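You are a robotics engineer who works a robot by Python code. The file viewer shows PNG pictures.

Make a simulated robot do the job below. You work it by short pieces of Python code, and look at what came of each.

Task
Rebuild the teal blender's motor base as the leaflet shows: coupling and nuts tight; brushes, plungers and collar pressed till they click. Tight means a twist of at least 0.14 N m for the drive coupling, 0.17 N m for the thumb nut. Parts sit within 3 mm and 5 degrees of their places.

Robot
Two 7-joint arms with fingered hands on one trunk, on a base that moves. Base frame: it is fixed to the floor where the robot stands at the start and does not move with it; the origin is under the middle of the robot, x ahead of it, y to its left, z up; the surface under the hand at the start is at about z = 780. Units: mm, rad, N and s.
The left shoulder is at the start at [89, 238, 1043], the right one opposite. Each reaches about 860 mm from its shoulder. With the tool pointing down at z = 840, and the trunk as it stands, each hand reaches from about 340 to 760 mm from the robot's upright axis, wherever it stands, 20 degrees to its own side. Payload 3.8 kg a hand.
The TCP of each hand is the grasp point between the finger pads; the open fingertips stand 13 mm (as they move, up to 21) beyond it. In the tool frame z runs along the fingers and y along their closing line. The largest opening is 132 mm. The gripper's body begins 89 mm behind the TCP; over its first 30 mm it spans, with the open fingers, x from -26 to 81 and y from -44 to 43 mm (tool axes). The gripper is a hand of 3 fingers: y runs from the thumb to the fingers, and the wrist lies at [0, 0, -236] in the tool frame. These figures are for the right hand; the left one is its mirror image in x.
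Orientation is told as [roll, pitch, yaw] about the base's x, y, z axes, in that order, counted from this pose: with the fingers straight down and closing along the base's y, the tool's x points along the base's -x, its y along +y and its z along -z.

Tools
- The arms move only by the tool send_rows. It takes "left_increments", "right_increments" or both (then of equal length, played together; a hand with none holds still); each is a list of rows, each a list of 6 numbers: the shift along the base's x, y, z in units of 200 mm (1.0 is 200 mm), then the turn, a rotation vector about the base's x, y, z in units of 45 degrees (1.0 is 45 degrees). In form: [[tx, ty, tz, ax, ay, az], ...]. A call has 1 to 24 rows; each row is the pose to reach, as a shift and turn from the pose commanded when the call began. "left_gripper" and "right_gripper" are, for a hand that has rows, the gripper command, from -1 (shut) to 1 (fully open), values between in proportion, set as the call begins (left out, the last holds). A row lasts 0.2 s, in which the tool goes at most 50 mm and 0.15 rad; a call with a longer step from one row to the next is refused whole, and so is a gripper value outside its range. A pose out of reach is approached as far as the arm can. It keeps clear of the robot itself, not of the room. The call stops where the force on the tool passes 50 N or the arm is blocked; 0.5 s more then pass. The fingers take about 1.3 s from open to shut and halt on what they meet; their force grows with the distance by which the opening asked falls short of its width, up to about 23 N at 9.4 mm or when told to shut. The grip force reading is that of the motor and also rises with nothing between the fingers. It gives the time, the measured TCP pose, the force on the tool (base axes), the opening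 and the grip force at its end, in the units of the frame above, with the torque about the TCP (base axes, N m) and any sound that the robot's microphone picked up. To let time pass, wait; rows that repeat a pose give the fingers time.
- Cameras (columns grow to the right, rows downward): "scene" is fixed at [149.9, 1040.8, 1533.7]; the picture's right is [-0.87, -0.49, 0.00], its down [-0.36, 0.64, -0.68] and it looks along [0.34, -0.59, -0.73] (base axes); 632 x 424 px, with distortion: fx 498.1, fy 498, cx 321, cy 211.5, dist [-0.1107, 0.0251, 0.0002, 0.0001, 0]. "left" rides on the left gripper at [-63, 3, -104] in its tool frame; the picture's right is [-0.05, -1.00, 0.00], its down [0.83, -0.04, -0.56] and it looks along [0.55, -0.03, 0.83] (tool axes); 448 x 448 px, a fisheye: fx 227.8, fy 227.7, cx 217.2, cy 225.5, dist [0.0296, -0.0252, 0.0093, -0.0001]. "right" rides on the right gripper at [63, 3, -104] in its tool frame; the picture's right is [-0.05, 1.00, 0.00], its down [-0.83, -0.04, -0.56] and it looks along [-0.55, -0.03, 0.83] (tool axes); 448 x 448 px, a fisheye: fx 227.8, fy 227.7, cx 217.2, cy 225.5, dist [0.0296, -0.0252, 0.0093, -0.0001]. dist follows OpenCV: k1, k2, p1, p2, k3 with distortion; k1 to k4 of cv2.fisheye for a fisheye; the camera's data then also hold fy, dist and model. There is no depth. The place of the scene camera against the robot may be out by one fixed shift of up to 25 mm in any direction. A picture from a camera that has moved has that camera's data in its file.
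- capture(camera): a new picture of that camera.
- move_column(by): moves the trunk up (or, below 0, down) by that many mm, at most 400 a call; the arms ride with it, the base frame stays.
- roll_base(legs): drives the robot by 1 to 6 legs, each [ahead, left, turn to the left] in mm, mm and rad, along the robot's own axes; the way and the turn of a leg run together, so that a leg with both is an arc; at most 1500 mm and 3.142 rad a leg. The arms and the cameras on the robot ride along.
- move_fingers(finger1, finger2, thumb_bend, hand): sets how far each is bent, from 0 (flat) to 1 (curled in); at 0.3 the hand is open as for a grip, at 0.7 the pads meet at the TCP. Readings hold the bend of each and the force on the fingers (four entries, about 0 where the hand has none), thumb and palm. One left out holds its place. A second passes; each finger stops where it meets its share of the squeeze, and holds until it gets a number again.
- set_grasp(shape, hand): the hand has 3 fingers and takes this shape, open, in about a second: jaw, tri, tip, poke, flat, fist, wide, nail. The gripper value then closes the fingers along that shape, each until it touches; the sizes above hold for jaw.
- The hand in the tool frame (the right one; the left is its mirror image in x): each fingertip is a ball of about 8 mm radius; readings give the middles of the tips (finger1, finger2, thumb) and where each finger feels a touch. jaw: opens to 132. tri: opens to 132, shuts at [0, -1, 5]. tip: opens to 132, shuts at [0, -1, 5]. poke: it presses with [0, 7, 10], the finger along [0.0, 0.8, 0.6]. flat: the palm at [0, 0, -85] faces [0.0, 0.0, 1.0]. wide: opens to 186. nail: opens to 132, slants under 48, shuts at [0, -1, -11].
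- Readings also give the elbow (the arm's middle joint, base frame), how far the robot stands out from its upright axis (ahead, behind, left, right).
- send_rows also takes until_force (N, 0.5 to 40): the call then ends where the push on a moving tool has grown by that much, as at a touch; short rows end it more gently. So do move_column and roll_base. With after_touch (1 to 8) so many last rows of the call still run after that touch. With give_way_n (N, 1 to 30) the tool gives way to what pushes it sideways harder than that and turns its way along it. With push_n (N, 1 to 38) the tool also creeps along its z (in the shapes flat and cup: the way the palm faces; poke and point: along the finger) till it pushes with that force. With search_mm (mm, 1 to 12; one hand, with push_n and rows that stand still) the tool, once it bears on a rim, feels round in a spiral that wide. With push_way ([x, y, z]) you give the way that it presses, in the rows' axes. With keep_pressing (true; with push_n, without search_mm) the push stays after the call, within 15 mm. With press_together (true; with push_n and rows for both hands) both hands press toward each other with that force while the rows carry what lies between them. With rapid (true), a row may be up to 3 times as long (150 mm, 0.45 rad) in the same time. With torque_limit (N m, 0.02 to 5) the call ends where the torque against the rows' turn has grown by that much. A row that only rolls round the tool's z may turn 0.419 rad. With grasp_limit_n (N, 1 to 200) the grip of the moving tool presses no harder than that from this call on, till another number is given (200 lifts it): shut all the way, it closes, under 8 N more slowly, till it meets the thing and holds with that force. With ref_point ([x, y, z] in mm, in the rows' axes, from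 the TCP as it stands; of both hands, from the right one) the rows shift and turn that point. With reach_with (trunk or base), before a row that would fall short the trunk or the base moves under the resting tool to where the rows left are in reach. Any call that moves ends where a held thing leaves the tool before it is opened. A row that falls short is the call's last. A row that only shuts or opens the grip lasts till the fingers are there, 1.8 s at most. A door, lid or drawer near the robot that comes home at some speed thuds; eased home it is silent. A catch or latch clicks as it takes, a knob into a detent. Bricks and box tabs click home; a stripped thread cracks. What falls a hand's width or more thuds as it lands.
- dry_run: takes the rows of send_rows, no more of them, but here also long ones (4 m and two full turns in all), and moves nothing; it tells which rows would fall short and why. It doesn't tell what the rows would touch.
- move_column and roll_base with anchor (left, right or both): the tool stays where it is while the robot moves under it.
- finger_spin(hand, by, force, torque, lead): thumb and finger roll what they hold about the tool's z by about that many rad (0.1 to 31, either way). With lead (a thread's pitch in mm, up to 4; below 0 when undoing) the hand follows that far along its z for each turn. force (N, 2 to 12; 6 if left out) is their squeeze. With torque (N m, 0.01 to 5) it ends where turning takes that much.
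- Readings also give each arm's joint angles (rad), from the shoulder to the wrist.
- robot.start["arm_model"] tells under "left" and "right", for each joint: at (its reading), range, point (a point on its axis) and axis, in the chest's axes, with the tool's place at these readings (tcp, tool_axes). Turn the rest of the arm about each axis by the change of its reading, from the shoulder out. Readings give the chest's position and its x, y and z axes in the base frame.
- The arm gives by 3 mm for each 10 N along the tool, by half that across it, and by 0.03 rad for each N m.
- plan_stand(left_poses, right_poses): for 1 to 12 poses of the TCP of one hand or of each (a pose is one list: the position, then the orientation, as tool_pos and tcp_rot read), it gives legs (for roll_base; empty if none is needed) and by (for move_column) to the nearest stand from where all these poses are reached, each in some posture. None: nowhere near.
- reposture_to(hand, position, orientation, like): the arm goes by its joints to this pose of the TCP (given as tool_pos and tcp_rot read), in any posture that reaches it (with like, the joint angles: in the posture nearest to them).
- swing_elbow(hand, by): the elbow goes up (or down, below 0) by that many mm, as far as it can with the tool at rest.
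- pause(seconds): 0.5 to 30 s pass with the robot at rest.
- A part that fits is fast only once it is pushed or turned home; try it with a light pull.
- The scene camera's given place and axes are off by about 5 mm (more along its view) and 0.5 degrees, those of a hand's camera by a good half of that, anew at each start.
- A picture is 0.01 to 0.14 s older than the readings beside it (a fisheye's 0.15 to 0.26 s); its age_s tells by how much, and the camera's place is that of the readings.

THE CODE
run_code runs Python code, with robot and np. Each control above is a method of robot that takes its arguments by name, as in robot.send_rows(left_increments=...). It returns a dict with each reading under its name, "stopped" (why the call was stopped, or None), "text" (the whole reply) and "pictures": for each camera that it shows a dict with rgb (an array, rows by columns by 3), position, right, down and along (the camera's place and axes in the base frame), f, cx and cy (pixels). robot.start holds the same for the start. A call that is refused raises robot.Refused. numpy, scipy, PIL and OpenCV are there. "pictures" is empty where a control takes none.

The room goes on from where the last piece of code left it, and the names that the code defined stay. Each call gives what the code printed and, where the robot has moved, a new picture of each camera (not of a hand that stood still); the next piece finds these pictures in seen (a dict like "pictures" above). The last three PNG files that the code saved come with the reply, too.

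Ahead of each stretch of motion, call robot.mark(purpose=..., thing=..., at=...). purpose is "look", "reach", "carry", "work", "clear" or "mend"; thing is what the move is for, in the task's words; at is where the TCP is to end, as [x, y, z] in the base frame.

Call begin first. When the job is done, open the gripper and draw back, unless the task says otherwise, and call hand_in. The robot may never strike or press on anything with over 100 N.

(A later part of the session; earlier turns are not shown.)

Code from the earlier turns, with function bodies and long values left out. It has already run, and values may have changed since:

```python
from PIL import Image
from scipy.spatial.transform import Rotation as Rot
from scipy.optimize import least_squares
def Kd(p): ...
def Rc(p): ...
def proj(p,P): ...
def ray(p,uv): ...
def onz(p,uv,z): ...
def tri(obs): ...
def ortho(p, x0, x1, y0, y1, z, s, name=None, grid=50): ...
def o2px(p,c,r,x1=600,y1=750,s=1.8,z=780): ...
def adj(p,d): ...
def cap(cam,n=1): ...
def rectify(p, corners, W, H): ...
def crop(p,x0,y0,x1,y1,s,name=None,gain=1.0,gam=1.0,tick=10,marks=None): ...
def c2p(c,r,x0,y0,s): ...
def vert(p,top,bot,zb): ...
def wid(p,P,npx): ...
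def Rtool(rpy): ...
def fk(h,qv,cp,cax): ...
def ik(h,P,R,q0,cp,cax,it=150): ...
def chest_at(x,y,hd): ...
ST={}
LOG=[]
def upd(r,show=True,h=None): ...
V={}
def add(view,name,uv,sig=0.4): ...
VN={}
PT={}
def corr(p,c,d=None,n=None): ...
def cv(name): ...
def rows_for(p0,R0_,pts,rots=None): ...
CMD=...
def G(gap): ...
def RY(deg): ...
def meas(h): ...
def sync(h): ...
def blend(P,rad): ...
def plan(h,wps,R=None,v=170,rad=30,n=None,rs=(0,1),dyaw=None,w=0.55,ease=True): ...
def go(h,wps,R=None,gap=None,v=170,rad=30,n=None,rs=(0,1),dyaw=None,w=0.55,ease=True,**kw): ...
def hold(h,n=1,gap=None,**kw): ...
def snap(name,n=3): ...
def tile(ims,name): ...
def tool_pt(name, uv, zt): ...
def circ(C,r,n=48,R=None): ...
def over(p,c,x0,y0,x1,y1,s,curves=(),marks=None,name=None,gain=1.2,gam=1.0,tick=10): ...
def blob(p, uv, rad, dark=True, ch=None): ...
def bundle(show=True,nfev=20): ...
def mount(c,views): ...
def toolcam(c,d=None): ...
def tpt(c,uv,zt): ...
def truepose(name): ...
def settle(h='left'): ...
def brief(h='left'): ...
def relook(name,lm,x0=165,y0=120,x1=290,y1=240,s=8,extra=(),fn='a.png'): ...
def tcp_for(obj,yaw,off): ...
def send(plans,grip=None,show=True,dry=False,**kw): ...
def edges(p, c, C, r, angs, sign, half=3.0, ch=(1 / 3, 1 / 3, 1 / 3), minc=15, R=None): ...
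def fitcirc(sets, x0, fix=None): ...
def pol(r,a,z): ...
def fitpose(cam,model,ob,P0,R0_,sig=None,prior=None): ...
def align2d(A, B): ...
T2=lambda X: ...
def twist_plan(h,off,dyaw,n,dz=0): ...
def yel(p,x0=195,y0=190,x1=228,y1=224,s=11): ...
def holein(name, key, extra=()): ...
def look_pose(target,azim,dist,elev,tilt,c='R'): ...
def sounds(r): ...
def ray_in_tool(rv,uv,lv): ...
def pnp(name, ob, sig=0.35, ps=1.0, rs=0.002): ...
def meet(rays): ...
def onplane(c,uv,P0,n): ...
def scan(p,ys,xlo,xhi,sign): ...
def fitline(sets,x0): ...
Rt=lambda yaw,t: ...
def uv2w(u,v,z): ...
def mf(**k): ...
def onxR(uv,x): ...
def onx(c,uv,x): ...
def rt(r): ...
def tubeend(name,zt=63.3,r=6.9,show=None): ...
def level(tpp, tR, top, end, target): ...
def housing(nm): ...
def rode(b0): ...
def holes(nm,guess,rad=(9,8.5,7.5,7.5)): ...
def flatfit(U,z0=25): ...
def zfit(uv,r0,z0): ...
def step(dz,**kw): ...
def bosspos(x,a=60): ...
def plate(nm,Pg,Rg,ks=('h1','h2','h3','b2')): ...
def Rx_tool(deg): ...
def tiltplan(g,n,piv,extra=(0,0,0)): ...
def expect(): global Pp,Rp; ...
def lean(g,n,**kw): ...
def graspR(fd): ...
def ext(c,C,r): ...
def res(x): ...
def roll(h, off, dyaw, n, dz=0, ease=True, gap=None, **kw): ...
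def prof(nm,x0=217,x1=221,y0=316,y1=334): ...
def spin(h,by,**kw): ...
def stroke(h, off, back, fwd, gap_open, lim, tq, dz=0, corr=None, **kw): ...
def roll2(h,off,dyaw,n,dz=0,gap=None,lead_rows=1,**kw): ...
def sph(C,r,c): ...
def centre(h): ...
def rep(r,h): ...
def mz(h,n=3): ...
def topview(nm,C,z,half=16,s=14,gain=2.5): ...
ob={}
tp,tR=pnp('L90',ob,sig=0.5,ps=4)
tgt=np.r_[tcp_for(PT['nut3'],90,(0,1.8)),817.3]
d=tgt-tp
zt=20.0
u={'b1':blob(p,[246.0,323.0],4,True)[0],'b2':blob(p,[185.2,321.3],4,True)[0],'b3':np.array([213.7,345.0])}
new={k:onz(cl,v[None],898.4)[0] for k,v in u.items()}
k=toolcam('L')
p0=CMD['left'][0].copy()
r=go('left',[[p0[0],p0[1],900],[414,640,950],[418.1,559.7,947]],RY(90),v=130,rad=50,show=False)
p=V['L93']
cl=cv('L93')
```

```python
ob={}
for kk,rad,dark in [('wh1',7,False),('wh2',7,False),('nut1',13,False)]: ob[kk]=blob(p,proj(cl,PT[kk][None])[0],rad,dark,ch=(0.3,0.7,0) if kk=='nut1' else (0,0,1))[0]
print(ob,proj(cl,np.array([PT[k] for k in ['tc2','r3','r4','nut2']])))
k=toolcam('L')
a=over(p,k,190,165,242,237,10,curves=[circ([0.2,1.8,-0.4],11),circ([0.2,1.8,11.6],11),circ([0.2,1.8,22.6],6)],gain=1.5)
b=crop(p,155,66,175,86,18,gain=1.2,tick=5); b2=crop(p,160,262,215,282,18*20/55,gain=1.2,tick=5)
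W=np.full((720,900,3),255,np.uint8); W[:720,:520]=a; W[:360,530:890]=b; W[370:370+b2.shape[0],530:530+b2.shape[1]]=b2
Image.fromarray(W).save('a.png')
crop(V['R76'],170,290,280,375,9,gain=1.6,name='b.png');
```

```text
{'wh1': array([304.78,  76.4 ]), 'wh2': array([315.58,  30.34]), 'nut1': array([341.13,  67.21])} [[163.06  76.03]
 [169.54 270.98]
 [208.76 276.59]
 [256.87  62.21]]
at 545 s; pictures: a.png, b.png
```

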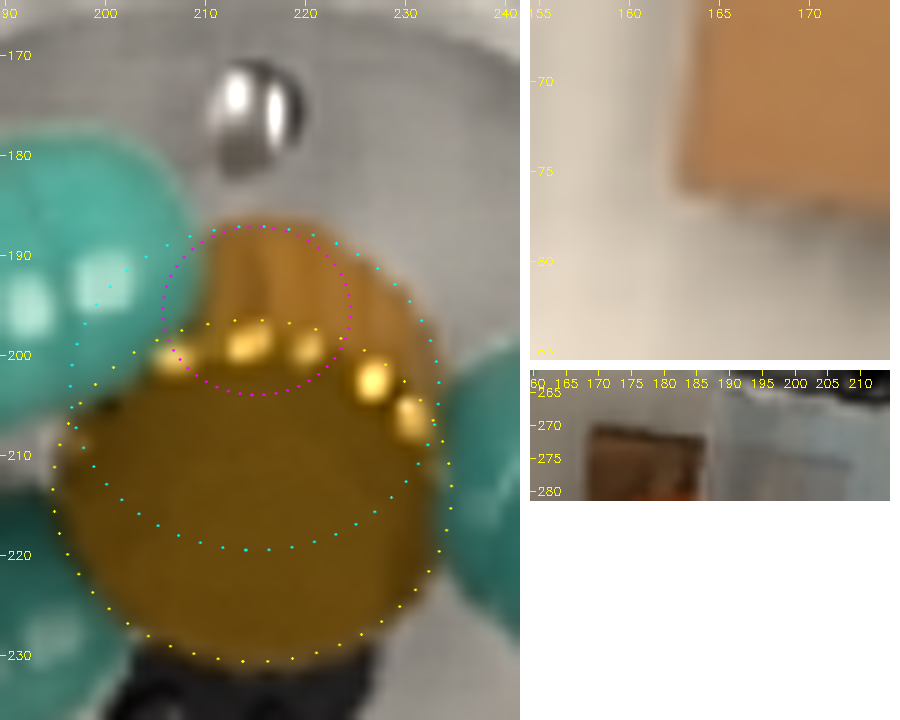

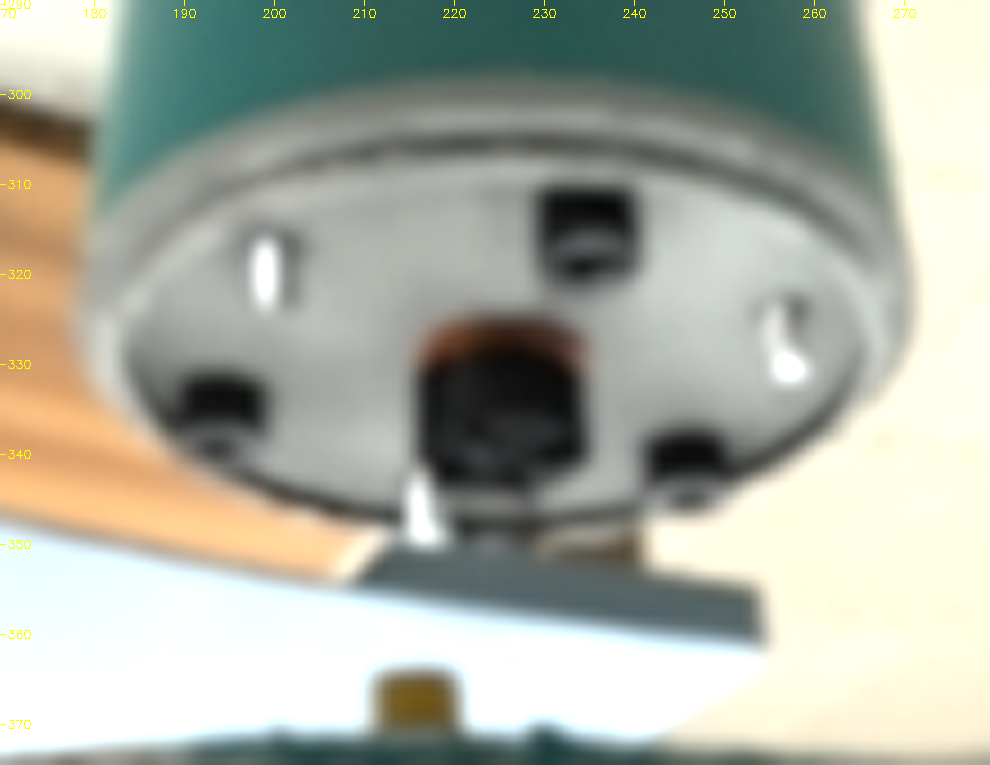

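```python
ob.update({'tc2':[162.7,76.2],'r3':[168.6,270.8]})
tp,tR=pnp('L93',ob,sig=0.5,ps=4); cl=cv('L93'); print(tp,np.degrees(Rot.from_matrix(tR@RY(90).T).as_rotvec()))
u3=blob(p,[211.7,261.5],5,True)[0]
Bn=onz(cl,np.array([[213.8,179.6]]),897.7)[0]; b3n=onz(cl,u3[None],898.4)[0]; print(Bn,b3n,np.linalg.norm((Bn-b3n)[:2]),np.linalg.norm((PT['Bt']-PT['b3'])[:2]))
AS=['At','Bt','Ct','ntop','b1','b2','b3']; PT0={k:PT[k].copy() for k in AS}
def rebase(new):
    A=np.array([PT0[k] for k in new]); Bq=np.array(list(new.values())); ang,sh=align2d(A,Bq)
    Rz=Rot.from_euler('z',ang,degrees=True).as_matrix(); a0=np.r_[A[:,:2].mean(0),0]
    for k in AS: PT[k]=Rz@(PT0[k]-a0)+a0+np.r_[sh,0]
    print('base turned',round(ang,2),'centre',PT['ntop'].round(2))
rebase({'Bt':Bn,'b3':b3n}); print({k:PT[k].round(2) for k in AS})
pr=V['R76']
obr={'b3':[234.4,318.6],'b1':[193.3,339.6],'b2':[246.0,344.0],'Ct':[257.3,330.4],'At':[198.8,323.0],'Bt':[216.6,349.3]}
pnp('R76',obr,sig=0.6,ps=4); cr=cv('R76')
NB=np.array([0.0,1.6,22.6]); w=tp+tR@NB; print(w,PT['Bt']-w)
over(pr,cr,185,305,265,375,12,curves=[circ(w,6,24),circ(w+[0,0,11],6,24)],marks=np.array([PT[k] for k in AS]),gain=1.6,name='b.png');
```

```text
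L93 pnp [ 0.59 -0.28 -0.46] [-0.01  0.01  0.03] [ 0.1  0.1  0.2 -0.1 -0.6  0.3 -0.2 -0.5  0.5  0.2]
[420.09 563.45 945.82] [-0.54  0.09  0.06]
[416.91 563.36 897.7 ] [418.85 481.93 898.4 ] 81.44997498190982 81.3730821586598
base turned -5.67 centre [417.91 522.77 900.15]
{'At': array([453.92, 502.59, 897.58]), 'Bt': array([416.91, 563.32, 897.7 ]), 'Ct': array([382.95, 501.5 , 897.67]), 'ntop': array([417.91, 522.77, 900.15]), 'b1': array([453.48, 543.68, 898.4 ]), 'b2': array([382.47, 542.64, 898.4 ]), 'b3': array([418.85, 481.97, 898.4 ])}
R76 pnp [-1.66  7.19 -1.26] [-0.    0.01 -0.01] [-0.2  0.3 -0.1 -0.3 -0.3  1.1 -0.2 -0.4  0.7  0.2  0.2 -0.8]
[418.46 563.24 923.22] [ -1.55   0.08 -25.52]
at 545 s; pictures: b.png
```

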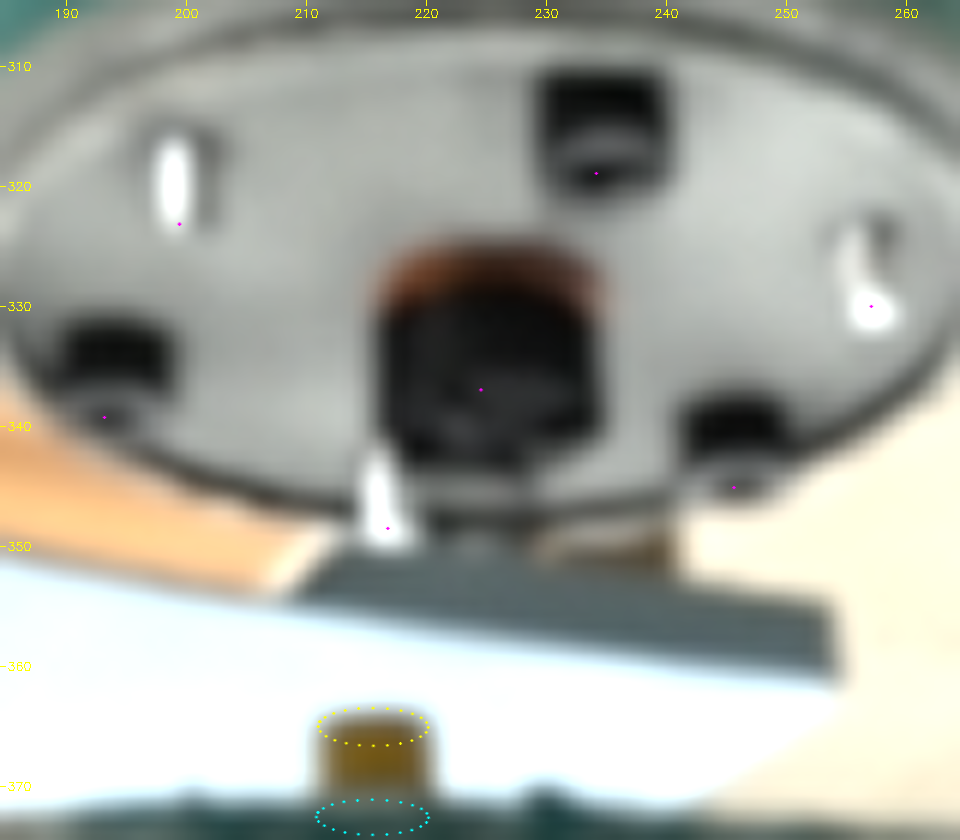

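```python
r=go('left',[CMD['left'][0]+[-1.4,0.1,-22.5]],n=4,show=False); settle(); snap('L94',4); snap('R77',5); VN['R77']=VN['R76']
def tray_pnp(nm,keys=('wh1','wh2','nut1'),extra=None):
    p=V[nm]; c=cv(nm); ob={}
    for kk in keys:
        uv=proj(c,PT[kk][None])[0]
        if not(8<uv[0]<440 and 8<uv[1]<440): continue
        rad=float(np.linalg.norm(proj(c,circ(PT[kk],11 if kk.startswith('nut') else 6.3,12))-uv,axis=1).max())
        if kk.startswith('wh'): ob[kk]=blob(p,uv,rad+2,False,ch=(0,0,1))[0]
        elif kk.startswith('nut'): ob[kk]=blob(p,uv,rad+3,False,ch=(0.3,0.7,0))[0]
        else: ob[kk]=blob(p,uv,max(4.5,rad*0.62),True)[0]
    if extra: ob.update(extra)
    print({k:np.round(v,1).tolist() for k,v in ob.items()})
    return pnp(nm,ob,sig=0.5,ps=4)
tp,tR=tray_pnp('L94',('wh1','wh2','nut1','b3')); w=tp+tR@NB; print(tp,w,PT['Bt']-w)
a=over(V['L94'],cv('L94'),160,150,280,290,6,curves=[circ(w,6,24),circ(w+[0,0,11],11,24),circ(w+[0,0,23],11,24)],marks=np.array([PT[k] for k in AS]),gain=1.4)
b=over(V['R77'],cv('R77'),195,320,245,378,840/58,curves=[circ(w,6,24),circ(w+[0,0,11],6,24)],marks=np.array([PT[k] for k in AS]),gain=1.6)
Image.fromarray(np.hstack([a,b[:840]])).save('a.png')
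```

```text
{'wh1': [314.7, 76.4], 'wh2': [326.3, 26.4], 'nut1': [353.9, 67.2], 'b3': [212.7, 280.5]}
L94 pnp [ 1.13 -0.1  -1.57] [ 0.    0.01 -0.  ] [ 0.2  0.   0.3 -0.2 -0.7  0.2  0.   0. ]
[418.72 563.26 922.23] [417.06 563.08 899.63] [-0.15  0.24 -1.93]
at 547 s; pictures: scene, left, a.png
```

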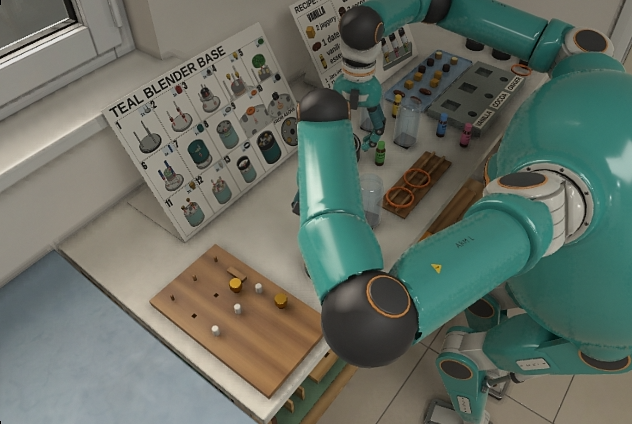

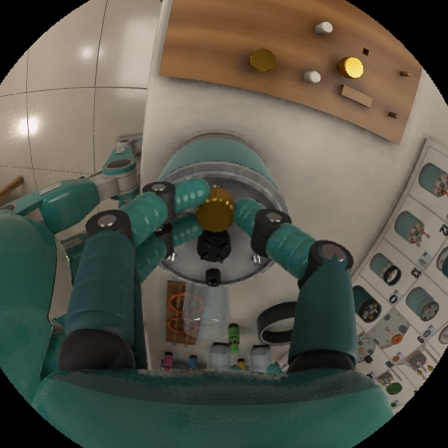

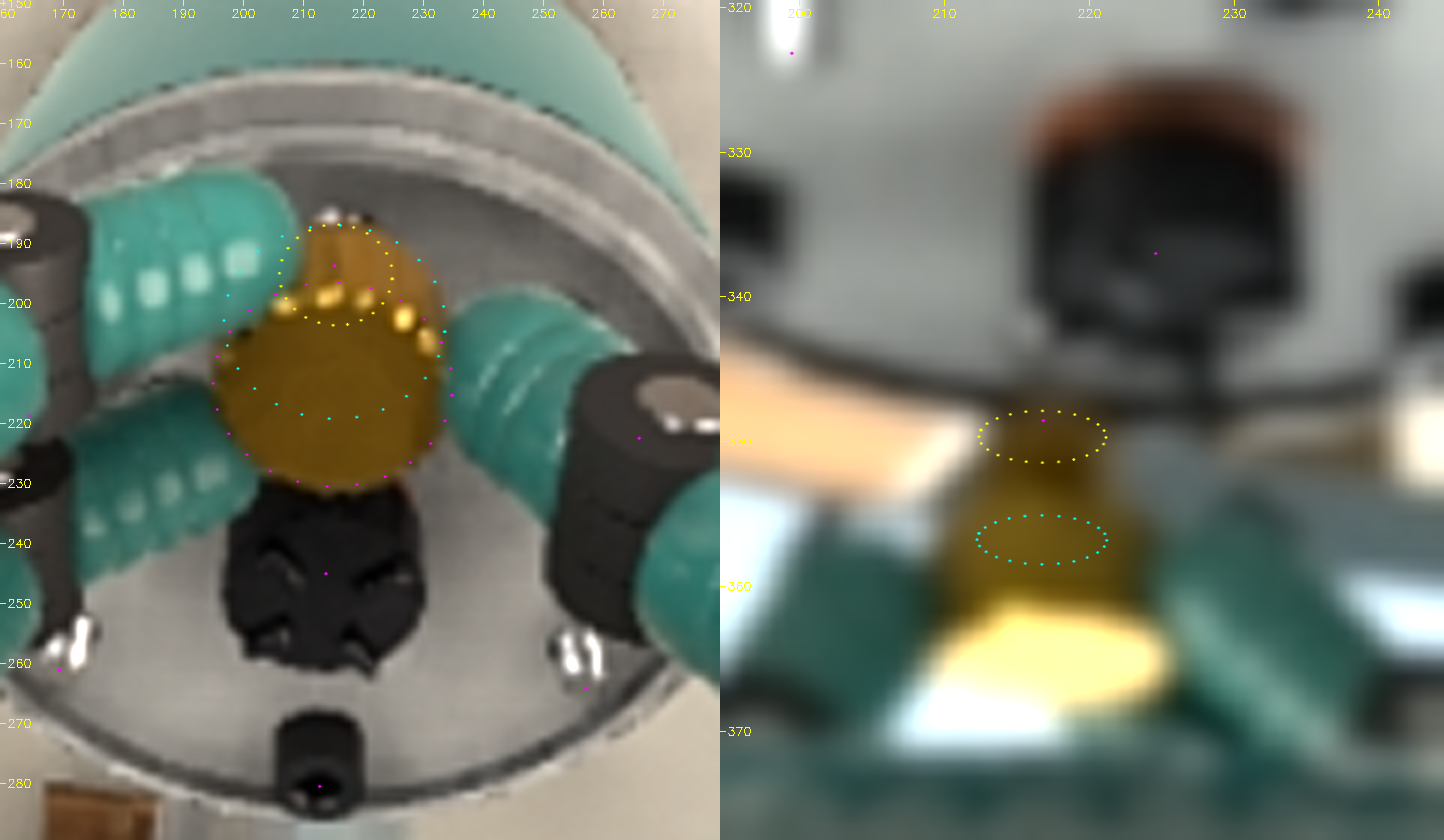

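```python
z0=CMD['left'][0][2]
r=go('left',[CMD['left'][0]+[-0.15,0.25,-8]],n=6,ease=False,until_force=3,show=False); rep(r,'left'); print(z0-CMD['left'][0][2],r["left joints allow a turn about the tool's z of"])
settle(); print(ST['left_mean force']); snap('L95',4); snap('R78',5); VN['R78']=VN['R76']
tp,tR=tray_pnp('L95',('wh1','wh2','nut1','b3')); w=tp+tR@NB; print(tp,w,PT['Bt']-w)
a=over(V['L95'],cv('L95'),160,150,280,290,6,curves=[circ(w,6,24),circ(w+[0,0,11],11,24),circ(w+[0,0,23],11,24)],marks=np.array([PT[k] for k in AS]),gain=1.4)
b=over(V['R78'],cv('R78'),195,320,245,378,840/58,curves=[circ(w,6,24),circ(w+[0,0,23],11,24)],marks=np.array([PT[k] for k in AS]),gain=1.6)
Image.fromarray(np.hstack([a,b[:840]])).save('a.png')
```

```text
t 548.3 done 0 p [418.3, 563.8, 915.8] F [0.4, 1.1, 1.3] M [0.04, -0.01, 0.04] ff [4.1, 4.3, 0.0, 0.0, 8.6, 0.1] ctr [1.8 0.3] R 18.0 j [1.593, 0.997] stop None []
8.0 [4.014, -1.92]
[0.62, 0.93, 0.66]
{'wh1': [318.5, 76.8], 'wh2': [330.3, 25.5], 'nut1': [358.4, 67.6], 'b3': [212.9, 287.4]}
L95 pnp [ 0.71  0.18 -1.12] [-0.01  0.04  0.05] [ 0.  -0.   0.2 -0.3 -0.6  0.1  0.3  0.1]
[418.17 563.62 914.7 ] [416.52 563.42 892.1 ] [ 0.39 -0.1   5.6 ]
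at 549 s; pictures: scene, left, a.png
```

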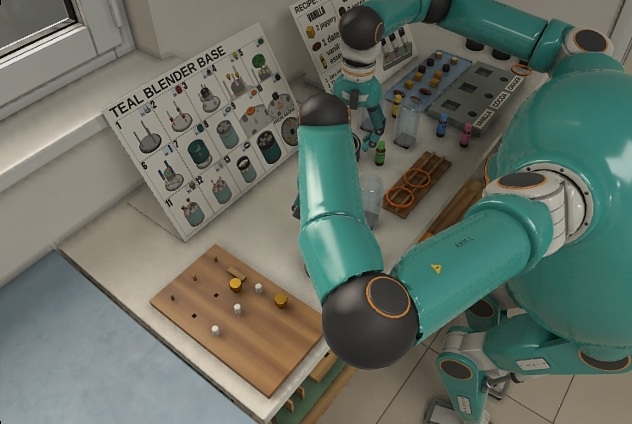

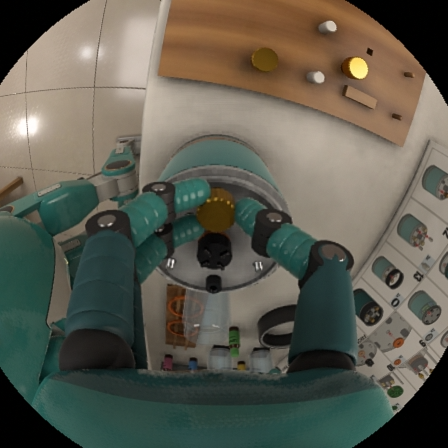

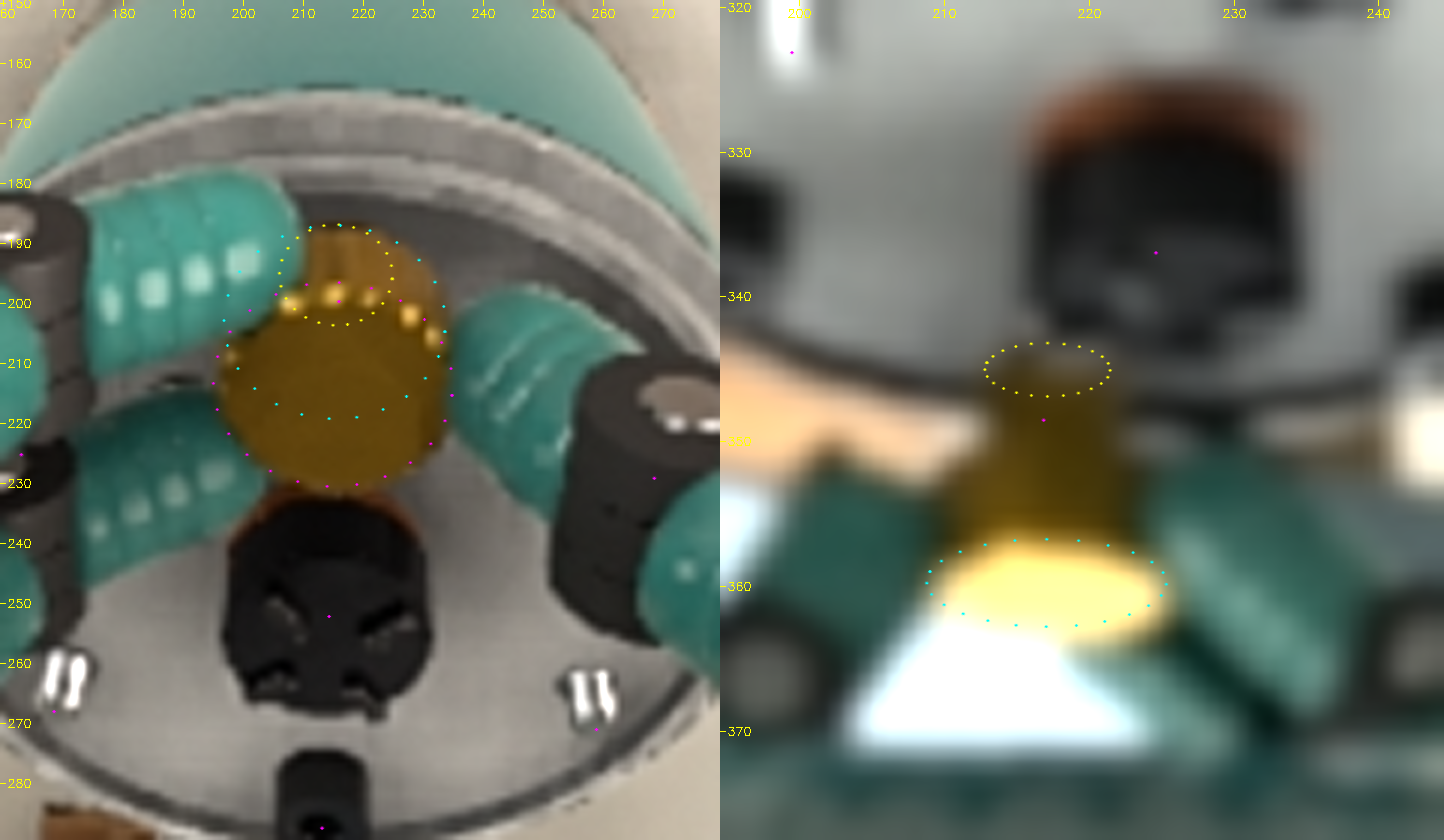

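```python
robot.mark(purpose='work',thing='thumb nut',at=[418,563,911])
r=roll2('left',(0.1,1.4),-215,13,push_n=3,torque_limit=0.12); rep(r,'left'); print(r["left joints allow a turn about the tool's z of"])
settle(); print(ST['left_mean force']); snap('L96',3); snap('R79',5); VN['R79']=VN['R76']
k=toolcam('L')
a=over(V['L96'],k,170,160,270,260,8,curves=[circ([0.1,1.4,-0.4],11),circ([0.1,1.4,11.6],11)],gain=1.4)
b=over(V['R79'],cv('R79'),190,315,250,378,800/63,curves=[circ(w,6,24),circ(w+[0,0,23],11,24)],marks=np.array([PT[k] for k in AS]),gain=1.6)
Image.fromarray(np.hstack([a,b[:800]])).save('a.png')
```

```text
t 551.8 done -215 p [416.3, 562.3, 914.1] F [0.1, -2.1, 2.2] M [-0.01, -0.06, 0.01] ff [5.4, 5.1, 0.1, 0.0, 7.8, 0.0] ctr [0.8 1.3] R 17.9 j [1.655, -2.724] stop None []
[0.349, -5.76]
[-0.42, -2.44, 2.69]
at 552 s; pictures: scene, left, a.png
```

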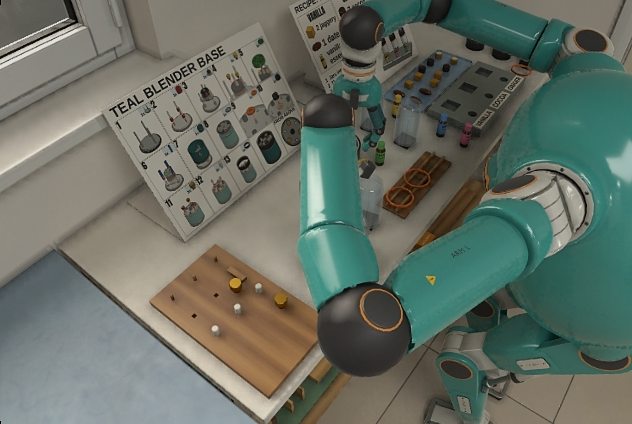

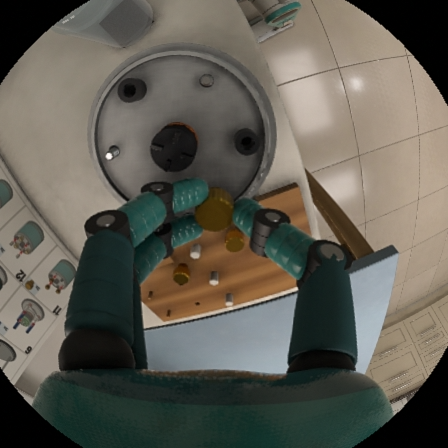

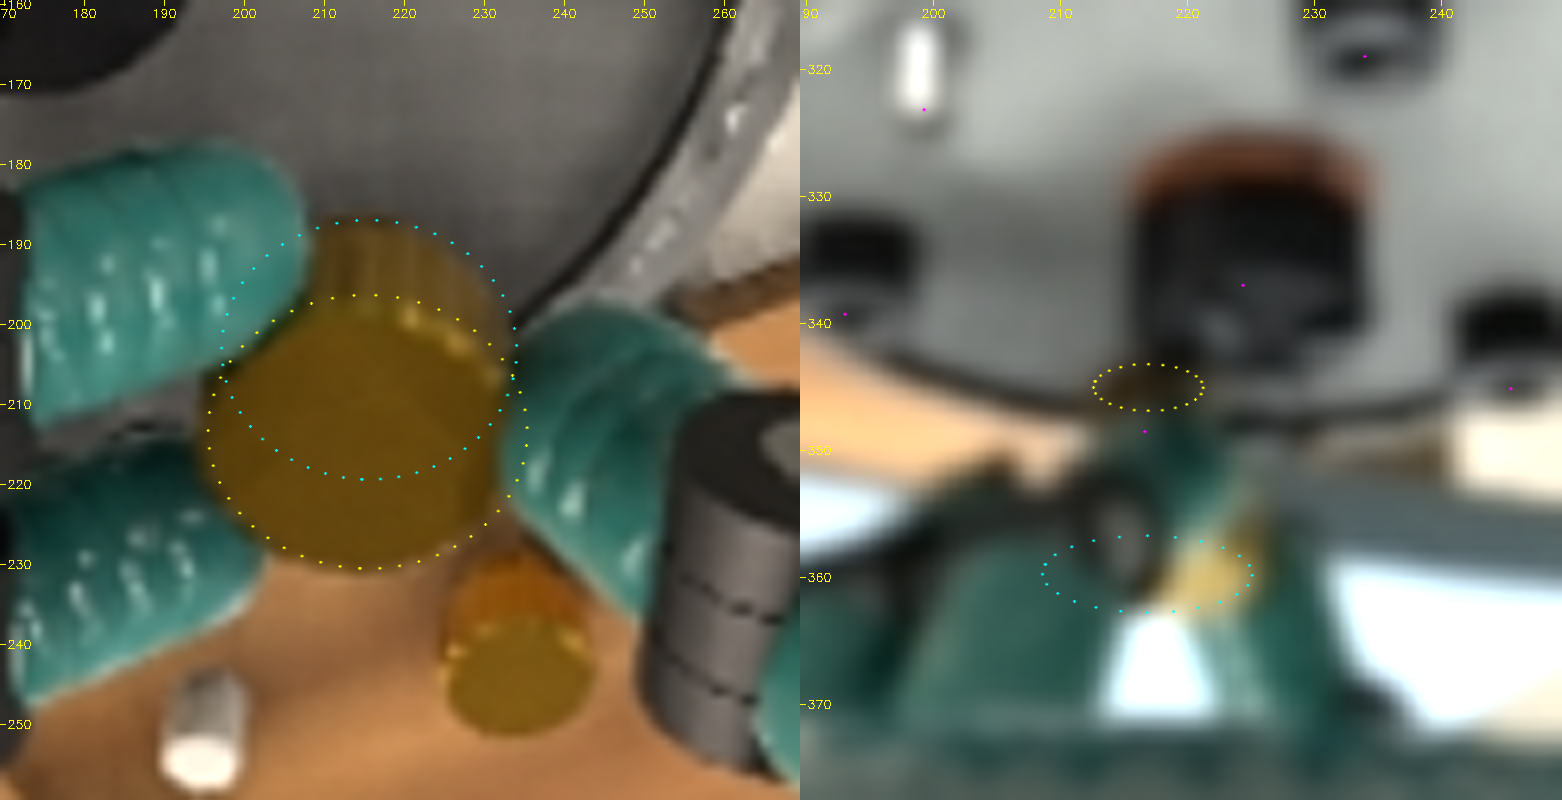

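```python
def nut_off(nm,zt,o0=(0.1,1.7),show=None):
    p=V[nm]; im=p['flt']; f=np.clip(im[...,2]/(im[...,0]+6),0,0.7)*200
    q={'flt':np.repeat(f[...,None],3,2).astype(np.float32),'rgb':p['rgb']}; k=toolcam('L'); o=np.array(o0,float)
    for half in (5,2.5):
        e1=edges(q,k,np.r_[o,zt],11,np.arange(-50,96,5),+1,half=half,minc=8); e2=edges(q,k,np.r_[o,zt+12],11,np.arange(180,241,5),+1,half=half,minc=8)
        def res(x):
            out=[]
            for e,z in ((e1,zt),(e2,zt+12)):
                if len(e): out.append(np.linalg.norm(tpt('L',e,z)[:,:2]-x[:2],axis=1)-x[2])
            return np.r_[np.concatenate(out),(x[2]-11)*2]
        s=least_squares(res,np.r_[o,11],loss='cauchy',f_scale=0.25); o=s.x[:2]
    if show:
        im=over(p,k,180,170,255,245,10,curves=[circ(np.r_[o,zt],11),circ(np.r_[o,zt+12],11)],gain=1.4); Image.fromarray(im).save(show)
    return o,s.x[2],np.median(np.abs(s.fun)),len(s.fun)
for nm in ['L92','L93','L95','L96']: print(nm,nut_off(nm,-0.4,show='a.png'))
```

```text
L92 (array([0.34, 1.73]), np.float64(11.110156872646696), np.float64(0.17724832048508077), 44)
L93 (array([0.52, 1.53]), np.float64(10.98086598376797), np.float64(0.2628641961467899), 44)
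L95 (array([0.24, 1.1 ]), np.float64(11.112155824435032), np.float64(0.15634276626517618), 44)
L96 (array([0.08, 2.34]), np.float64(11.053347866257408), np.float64(0.15421801644629518), 44)
at 552 s; pictures: a.png
```

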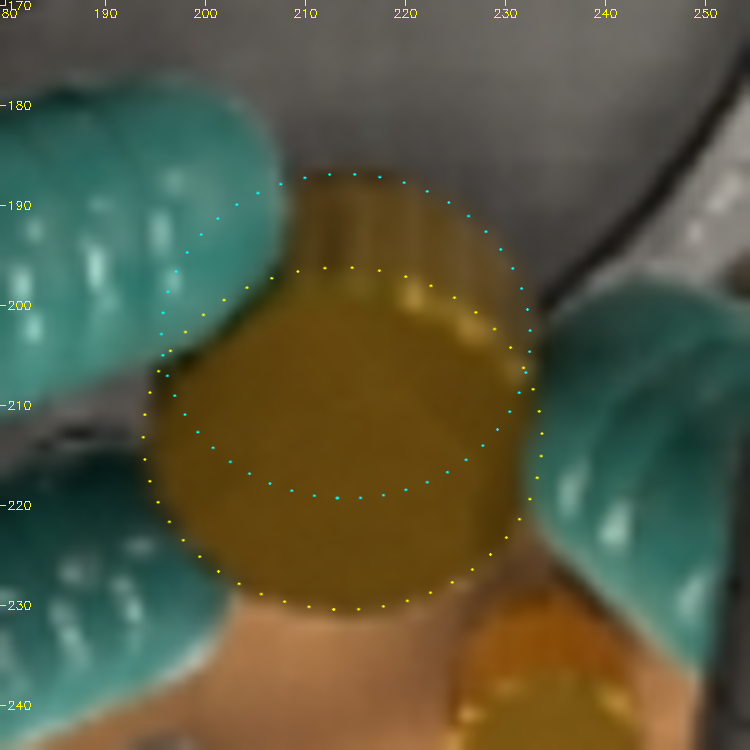

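```python
SN=[100]
def nstroke(back=310,fwd=310,gap_open=23.5,lim=8,tq=0.1,dz=-0.75,zt=-0.4,want=(0.1,1.6)):
    h='left'
    SN[0]+=1; nm=f'L{SN[0]}'; snap(nm,2); o=nut_off(nm,zt)[0]
    F=np.array(ST['left_wrist_force']); Ra=CMD[h][1]; of=o+(Ra.T@F)[:2]*0.15
    d=Ra@np.r_[of-np.array(want),0]; d[2]=np.clip(F[2]*0.25,-0.5,0.8) if abs(F[2])>1.2 else 0
    if np.linalg.norm(d)>3: print('large offset',o,F); return None
    # open and recentre in the first row, then wind back about the nut
    n=int(np.ceil(np.radians(back)/0.41/0.85)); t=np.arange(1,n+1)/n; a=0.15
    u=np.r_[0,np.where(t<a,t*t/(2*a),np.where(t>1-a,(1-a)-(1-t)**2/(2*a),t-a/2))/(1-a)]
    ref=Ra@np.r_[want,0]; p0=CMD[h][0]
    r=robot.send_rows(left_increments=[list(d/200)+[0,0,back*x/45] for x in u],left_gripper=G(gap_open),ref_point=ref.tolist()); upd(r,False); LOG.append({k:v for k,v in r.items() if k!='pictures'})
    if r['stopped']: print('back stopped',r['stopped']); sync(h); r['done']=0; return r
    Rz=Rot.from_euler('z',back,degrees=True).as_matrix(); CMD[h]=[p0+d+ref-Rz@ref,Rz@Ra]
    SN[0]+=1; nm=f'L{SN[0]}'; snap(nm,2); o2,rr,e,n_=nut_off(nm,zt)
    print(f'  held {o.round(1)} shift {d.round(1)} open {o2.round(1)} r {rr:.1f} e {e:.2f} gap {r["left_finger_gap"]} ff {r["left_finger forces"]}')
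    if e>0.5 or np.linalg.norm(o2-want)>3: print('doubtful'); return None
    n=int(np.ceil(np.radians(fwd)/0.41/0.85))
    r=roll2(h,o2,-fwd,n,gap=0,dz=dz,grasp_limit_n=lim,torque_limit=tq); rep(r,h)
    return r
for i in range(2):
    r=nstroke()
    if r is None or r['stopped']: break
settle(); print(ST['left_mean force']); snap('L97',3); snap('R80',5); VN['R80']=VN['R76']
o=nut_off('L97',-0.4,show='a.png'); print(o)
over(V['R80'],cv('R80'),175,295,275,378,9,curves=[circ(np.r_[PT['Bt'][:2],911],11,24)],marks=np.array([PT[k] for k in AS]),gain=1.6,name='b.png');
```

```text
held [0.1 2.3] shift [ 0.5 -0.8  0.4] open [0.2 1.5] r 11.6 e 0.13 gap 23.8 ff [0.0, 0.0, 0.0, 0.0, 0.0, 0.0]
t 560.0 done -310 p [414.6, 563.6, 912.3] F [-1.3, 0.9, -0.3] M [0.01, -0.01, 0.03] ff [3.0, 3.5, 0.0, 0.0, 6.6, 0.1] ctr [0.2 2.3] R 17.5 j [1.662, -2.717] stop None []
  held [-0.3  2.8] shift [ 0.5 -0.9  0. ] open [-0.4  0.7] r 11.5 e 0.17 gap 24.6 ff [0.0, 0.1, 0.0, 0.0, 0.0, 0.0]
t 568.0 done -310 p [416.4, 563.2, 912.1] F [0.5, 0.1, 0.1] M [-0.02, -0.01, 0.07] ff [2.5, 3.4, 0.0, 0.1, 3.9, 0.1] ctr [-0.3  0. ] R 18.2 j [1.653, -2.719] stop None []
[0.83, -0.29, 0.15]
(array([-1.11,  0.93]), np.float64(11.121397170820691), np.float64(0.15586545668463447), 44)
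at 569 s; pictures: scene, a.png, b.png
```

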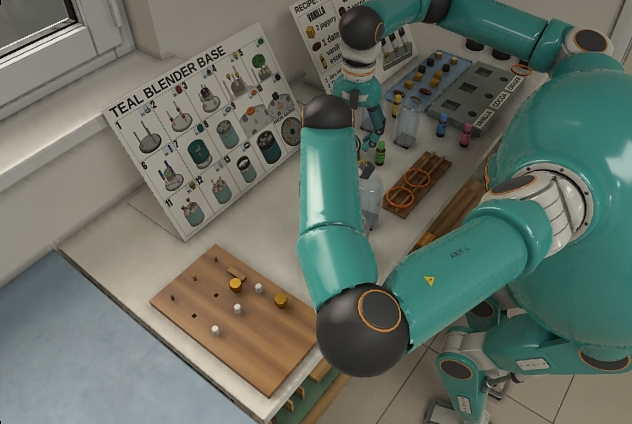

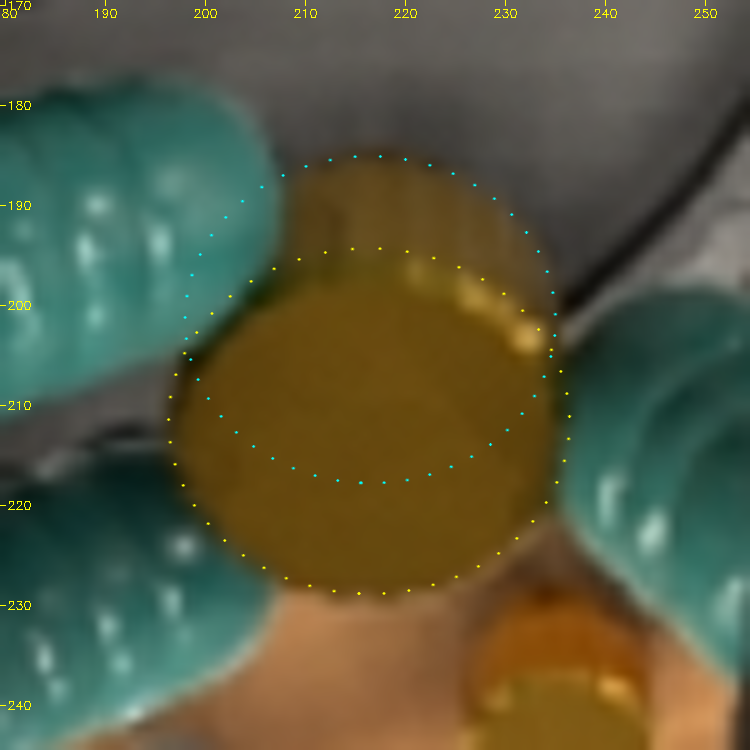

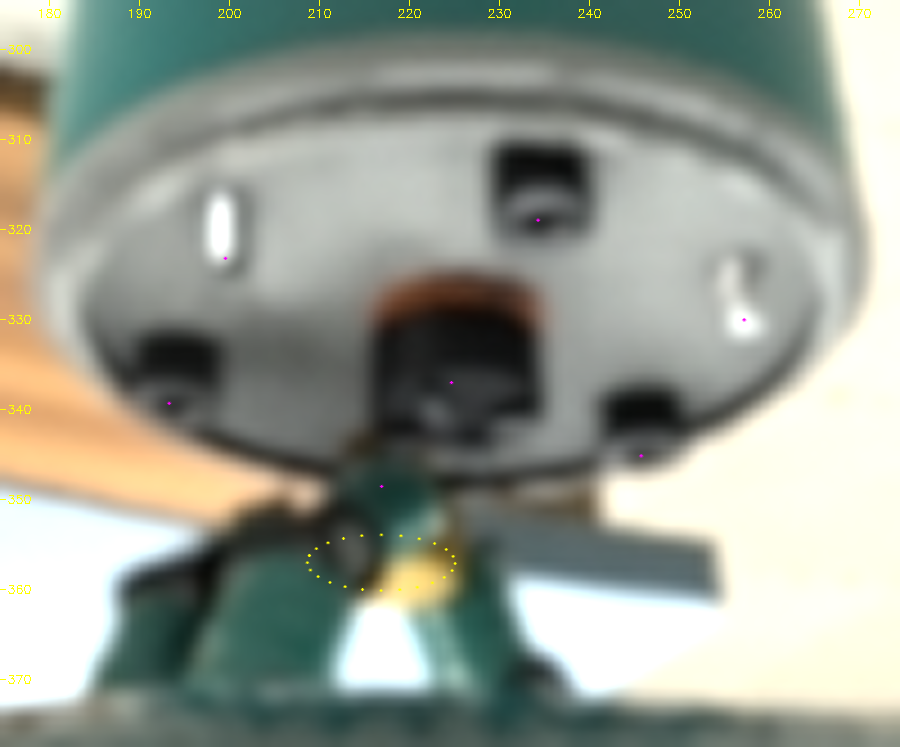

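```python
def nut_height(nm,rod,keys,zt=-0.4):
    tp,tR=tray_pnp(nm,keys); o=nut_off(nm,zt)[0]; k=toolcam('L')
    top=tp+tR@np.r_[o,zt]; cam=tp+tR@k['position']; d=top-cam; s=np.dot(PT[rod][:2]-cam[:2],d[:2])/np.dot(d[:2],d[:2]); P=cam+s*d
    print(nm,'tcp',tp.round(1),'nut top',P.round(1),'miss',np.linalg.norm(P[:2]-PT[rod][:2]).round(2),'in tool',(tR.T@(P-tp)).round(1)); return P
for nm in ['L96','L97']: nut_height(nm,'Bt',('b2','b3','wh1','wh2','wh3'))
print(ST['left_touch'],ST['left_fingertips'],ST['left_finger forces'],ST['left_grip_force'])
over(V['L97'],cv('L97'),90,50,290,310,4,marks=np.array([PT[k] for k in AS+['wh1','wh2','wh3']]),gain=1.4,name='a.png');
```

```text
{'b2': [246.4, 142.4], 'b3': [129.2, 90.1], 'wh1': [194.8, 254.6], 'wh2': [213.6, 282.1], 'wh3': [230.1, 308.1]}
L96 pnp [ 0.25  2.7  -0.36] [-0.17  0.04 -0.12] [ 0.4  0.6 -0.2 -0.3 -0.1  0.2  0.2 -0.  -1.  -4.5]
L96 tcp [414.7 564.8 914.4] nut top [416.7 563.5 914.9] miss 0.31 in tool [ 0.   2.3 -0.5]
{'b2': [250.3, 141.4], 'b3': [130.8, 87.3], 'wh1': [195.6, 254.6], 'wh2': [214.4, 281.8], 'wh3': [230.3, 308.1]}
L97 pnp [0.82 1.97 0.71] [-0.18  0.06 -0.09] [ 0.3  0.8 -0.3 -0.4 -0.  -0.1  0.2  0.1 -0.6 -4.6]
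L97 tcp [416.6 564.9 912.3] nut top [416.7 563.4 912.8] miss 0.23 in tool [-1.2  0.9 -0.5]
[[-7.6, 8.6, 4.2], [6.6, 9.2, 5.3], [-1.3, -10.6, 3.8]] [[-11.9, 14.1, 4.1], [12.0, 13.5, 5.4], [0.3, -18.2, 3.9]] [2.4, 3.4, 0.1, 0.0, 3.8, 0.0] 5.7
at 569 s; pictures: a.png
```

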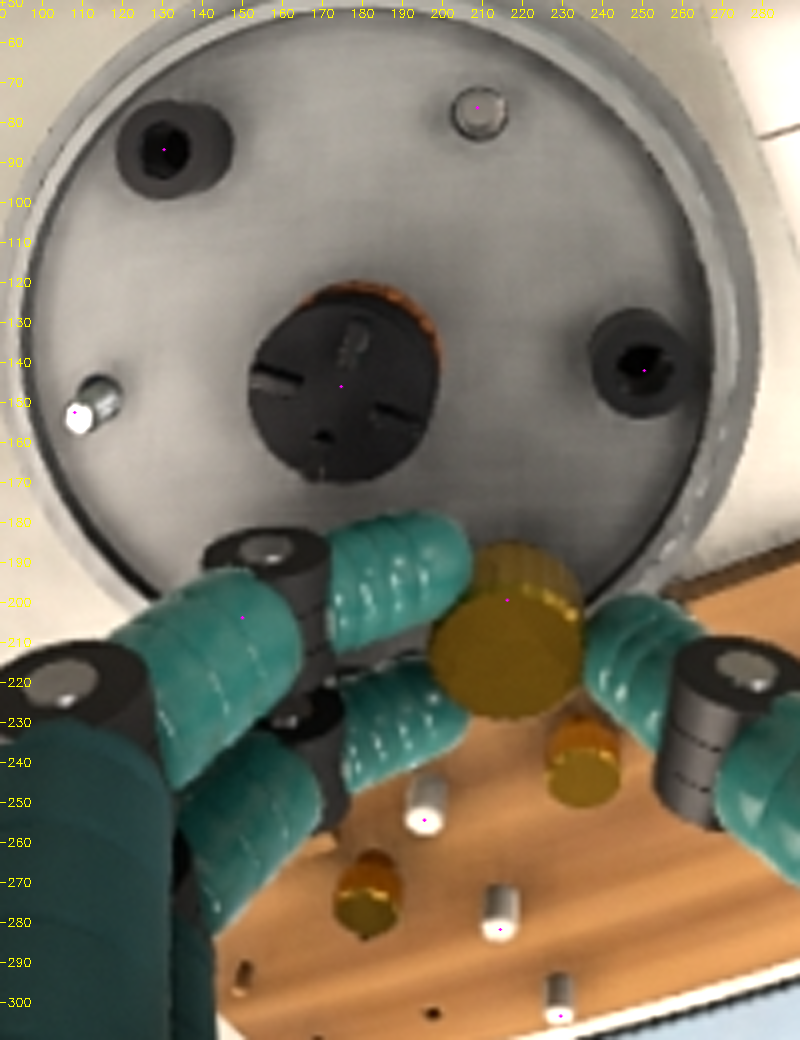

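```python
for i in range(2):
    r=nstroke(lim=9)
    if r is None or r['stopped']: break
settle(); print(ST['left_mean force'],ST['left_moment'],ST['left_grip_force'],ST['left_touch']); snap('L98',3); snap('R81',5); VN['R81']=VN['R76']
o=nut_off('L98',-0.4,show='a.png'); print(o)
over(V['R81'],cv('R81'),175,295,275,378,9,curves=[circ(np.r_[PT['Bt'][:2],911],11,24)],marks=np.array([PT[k] for k in AS]),gain=1.6,name='b.png');
```

```text
held [-1.1  1. ] shift [-1.1 -0.6  0. ] open [0.5 1.2] r 11.5 e 0.19 gap 24.5 ff [0.0, 0.0, 0.1, 0.1, 0.0, 0.0]
t 576.3 done -310 p [416.7, 563.2, 911.3] F [0.5, 0.7, 1.0] M [0.02, -0.01, 0.02] ff [2.9, 4.2, 0.1, 0.0, 6.5, 0.0] ctr [0.4 0.7] R 18.1 j [1.642, -2.719] stop None []
  held [-0.2  1.7] shift [ 0.  -0.2  0. ] open [-0.5  0.8] r 11.4 e 0.15 gap 23.4 ff [0.3, 0.0, 0.1, 0.0, 0.0, 0.0]
t 585.1 done -310 p [416.9, 562.6, 911.5] F [-0.1, 1.0, 0.1] M [-0.01, 0.01, 0.03] ff [3.8, 4.9, 0.0, 0.1, 8.4, 0.0] ctr [-0.4  1.7] R 17.7 j [1.642, -2.719] stop None []
[-0.06, 0.73, -0.05] [-0.02, 0.0, 0.02] 9.2 [[-7.4, 10.5, 5.6], [7.9, 9.0, 5.6], [0.5, -10.1, 3.7]]
(array([-0.55,  1.98]), np.float64(11.144559889067382), np.float64(0.1443652167485423), 44)
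at 586 s; pictures: scene, left, a.png, b.png
```

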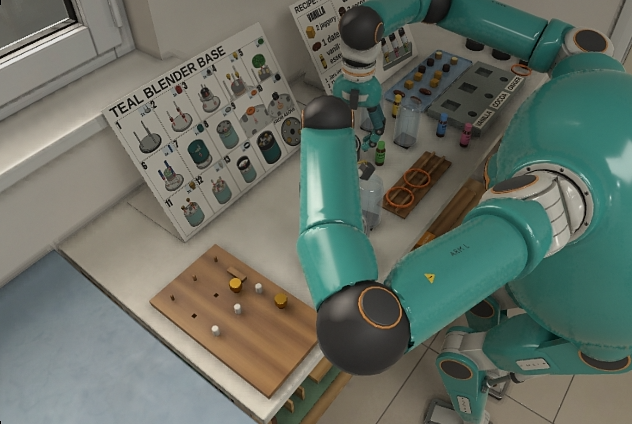

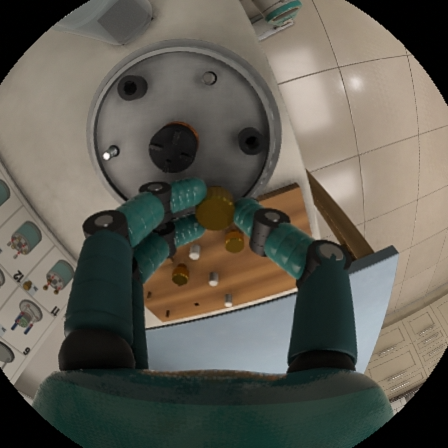

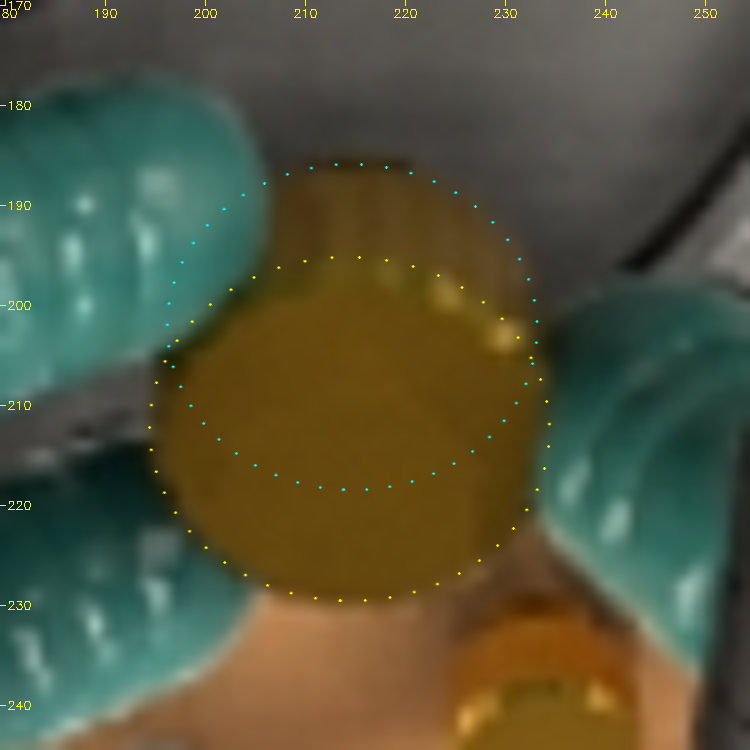

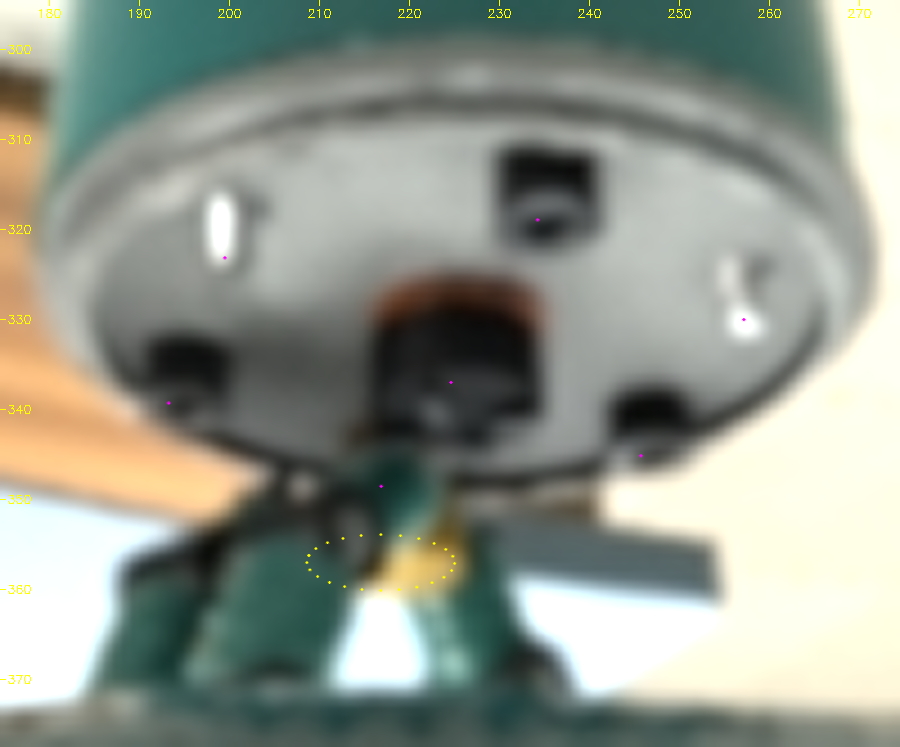

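```python
nut_height('L98','Bt',('b2','b3','wh1','wh2'))
r=nstroke(lim=9,dz=-0.3)
settle(); print(ST['left_mean force'],ST['left_moment'],ST['left_grip_force'],ST['left_touch']); snap('L99',3); snap('R82',5); VN['R82']=VN['R76']
o=nut_off('L99',-0.4,show='a.png'); print(o)
over(V['R82'],cv('R82'),175,295,275,378,9,curves=[circ(np.r_[PT['Bt'][:2],911],11,24)],marks=np.array([PT[k] for k in AS]),gain=1.6,name='b.png');
```

```text
{'b2': [251.4, 141.5], 'b3': [129.7, 87.6], 'wh1': [194.0, 255.5], 'wh2': [213.0, 282.8]}
L98 pnp [2.8  2.2  0.39] [-0.03  0.1   0.05] [-0.4  1.4 -0.2 -0.8  0.5 -0.3  0.6 -0.3]
L98 tcp [416.7 564.8 911. ] nut top [417.7 562.8 912.2] miss 0.93 in tool [-1.1  2.  -1.3]
  held [-0.6  2. ] shift [-0.2 -0.7  0. ] open [-1.   0.9] r 11.4 e 0.13 gap 24.0 ff [0.1, 0.0, 0.1, 0.1, 0.0, 0.0]
t 593.2 done -141 p [416.2, 559.2, 910.1] F [0.1, 0.4, 1.0] M [0.01, -0.01, 0.02] ff [6.9, 1.6, 0.0, 0.1, 6.8, 0.1] ctr [-3.1  1.4] R 17.9 j [1.628, 0.223] stop stopped in row 9 (left hand): the torque grew by the amount asked; the commanded pose is now the measured one []
[-0.09, 0.04, 0.53] [0.03, 0.02, 0.01] 7.7 [[-9.4, 12.0, 4.8], [5.6, 6.8, 3.8], [-0.1, -9.2, 2.9]]
(array([ 2.98, -1.69]), np.float64(10.993987929489386), np.float64(0.4686257289721638), 18)
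at 594 s; pictures: scene, left, a.png, b.png
```

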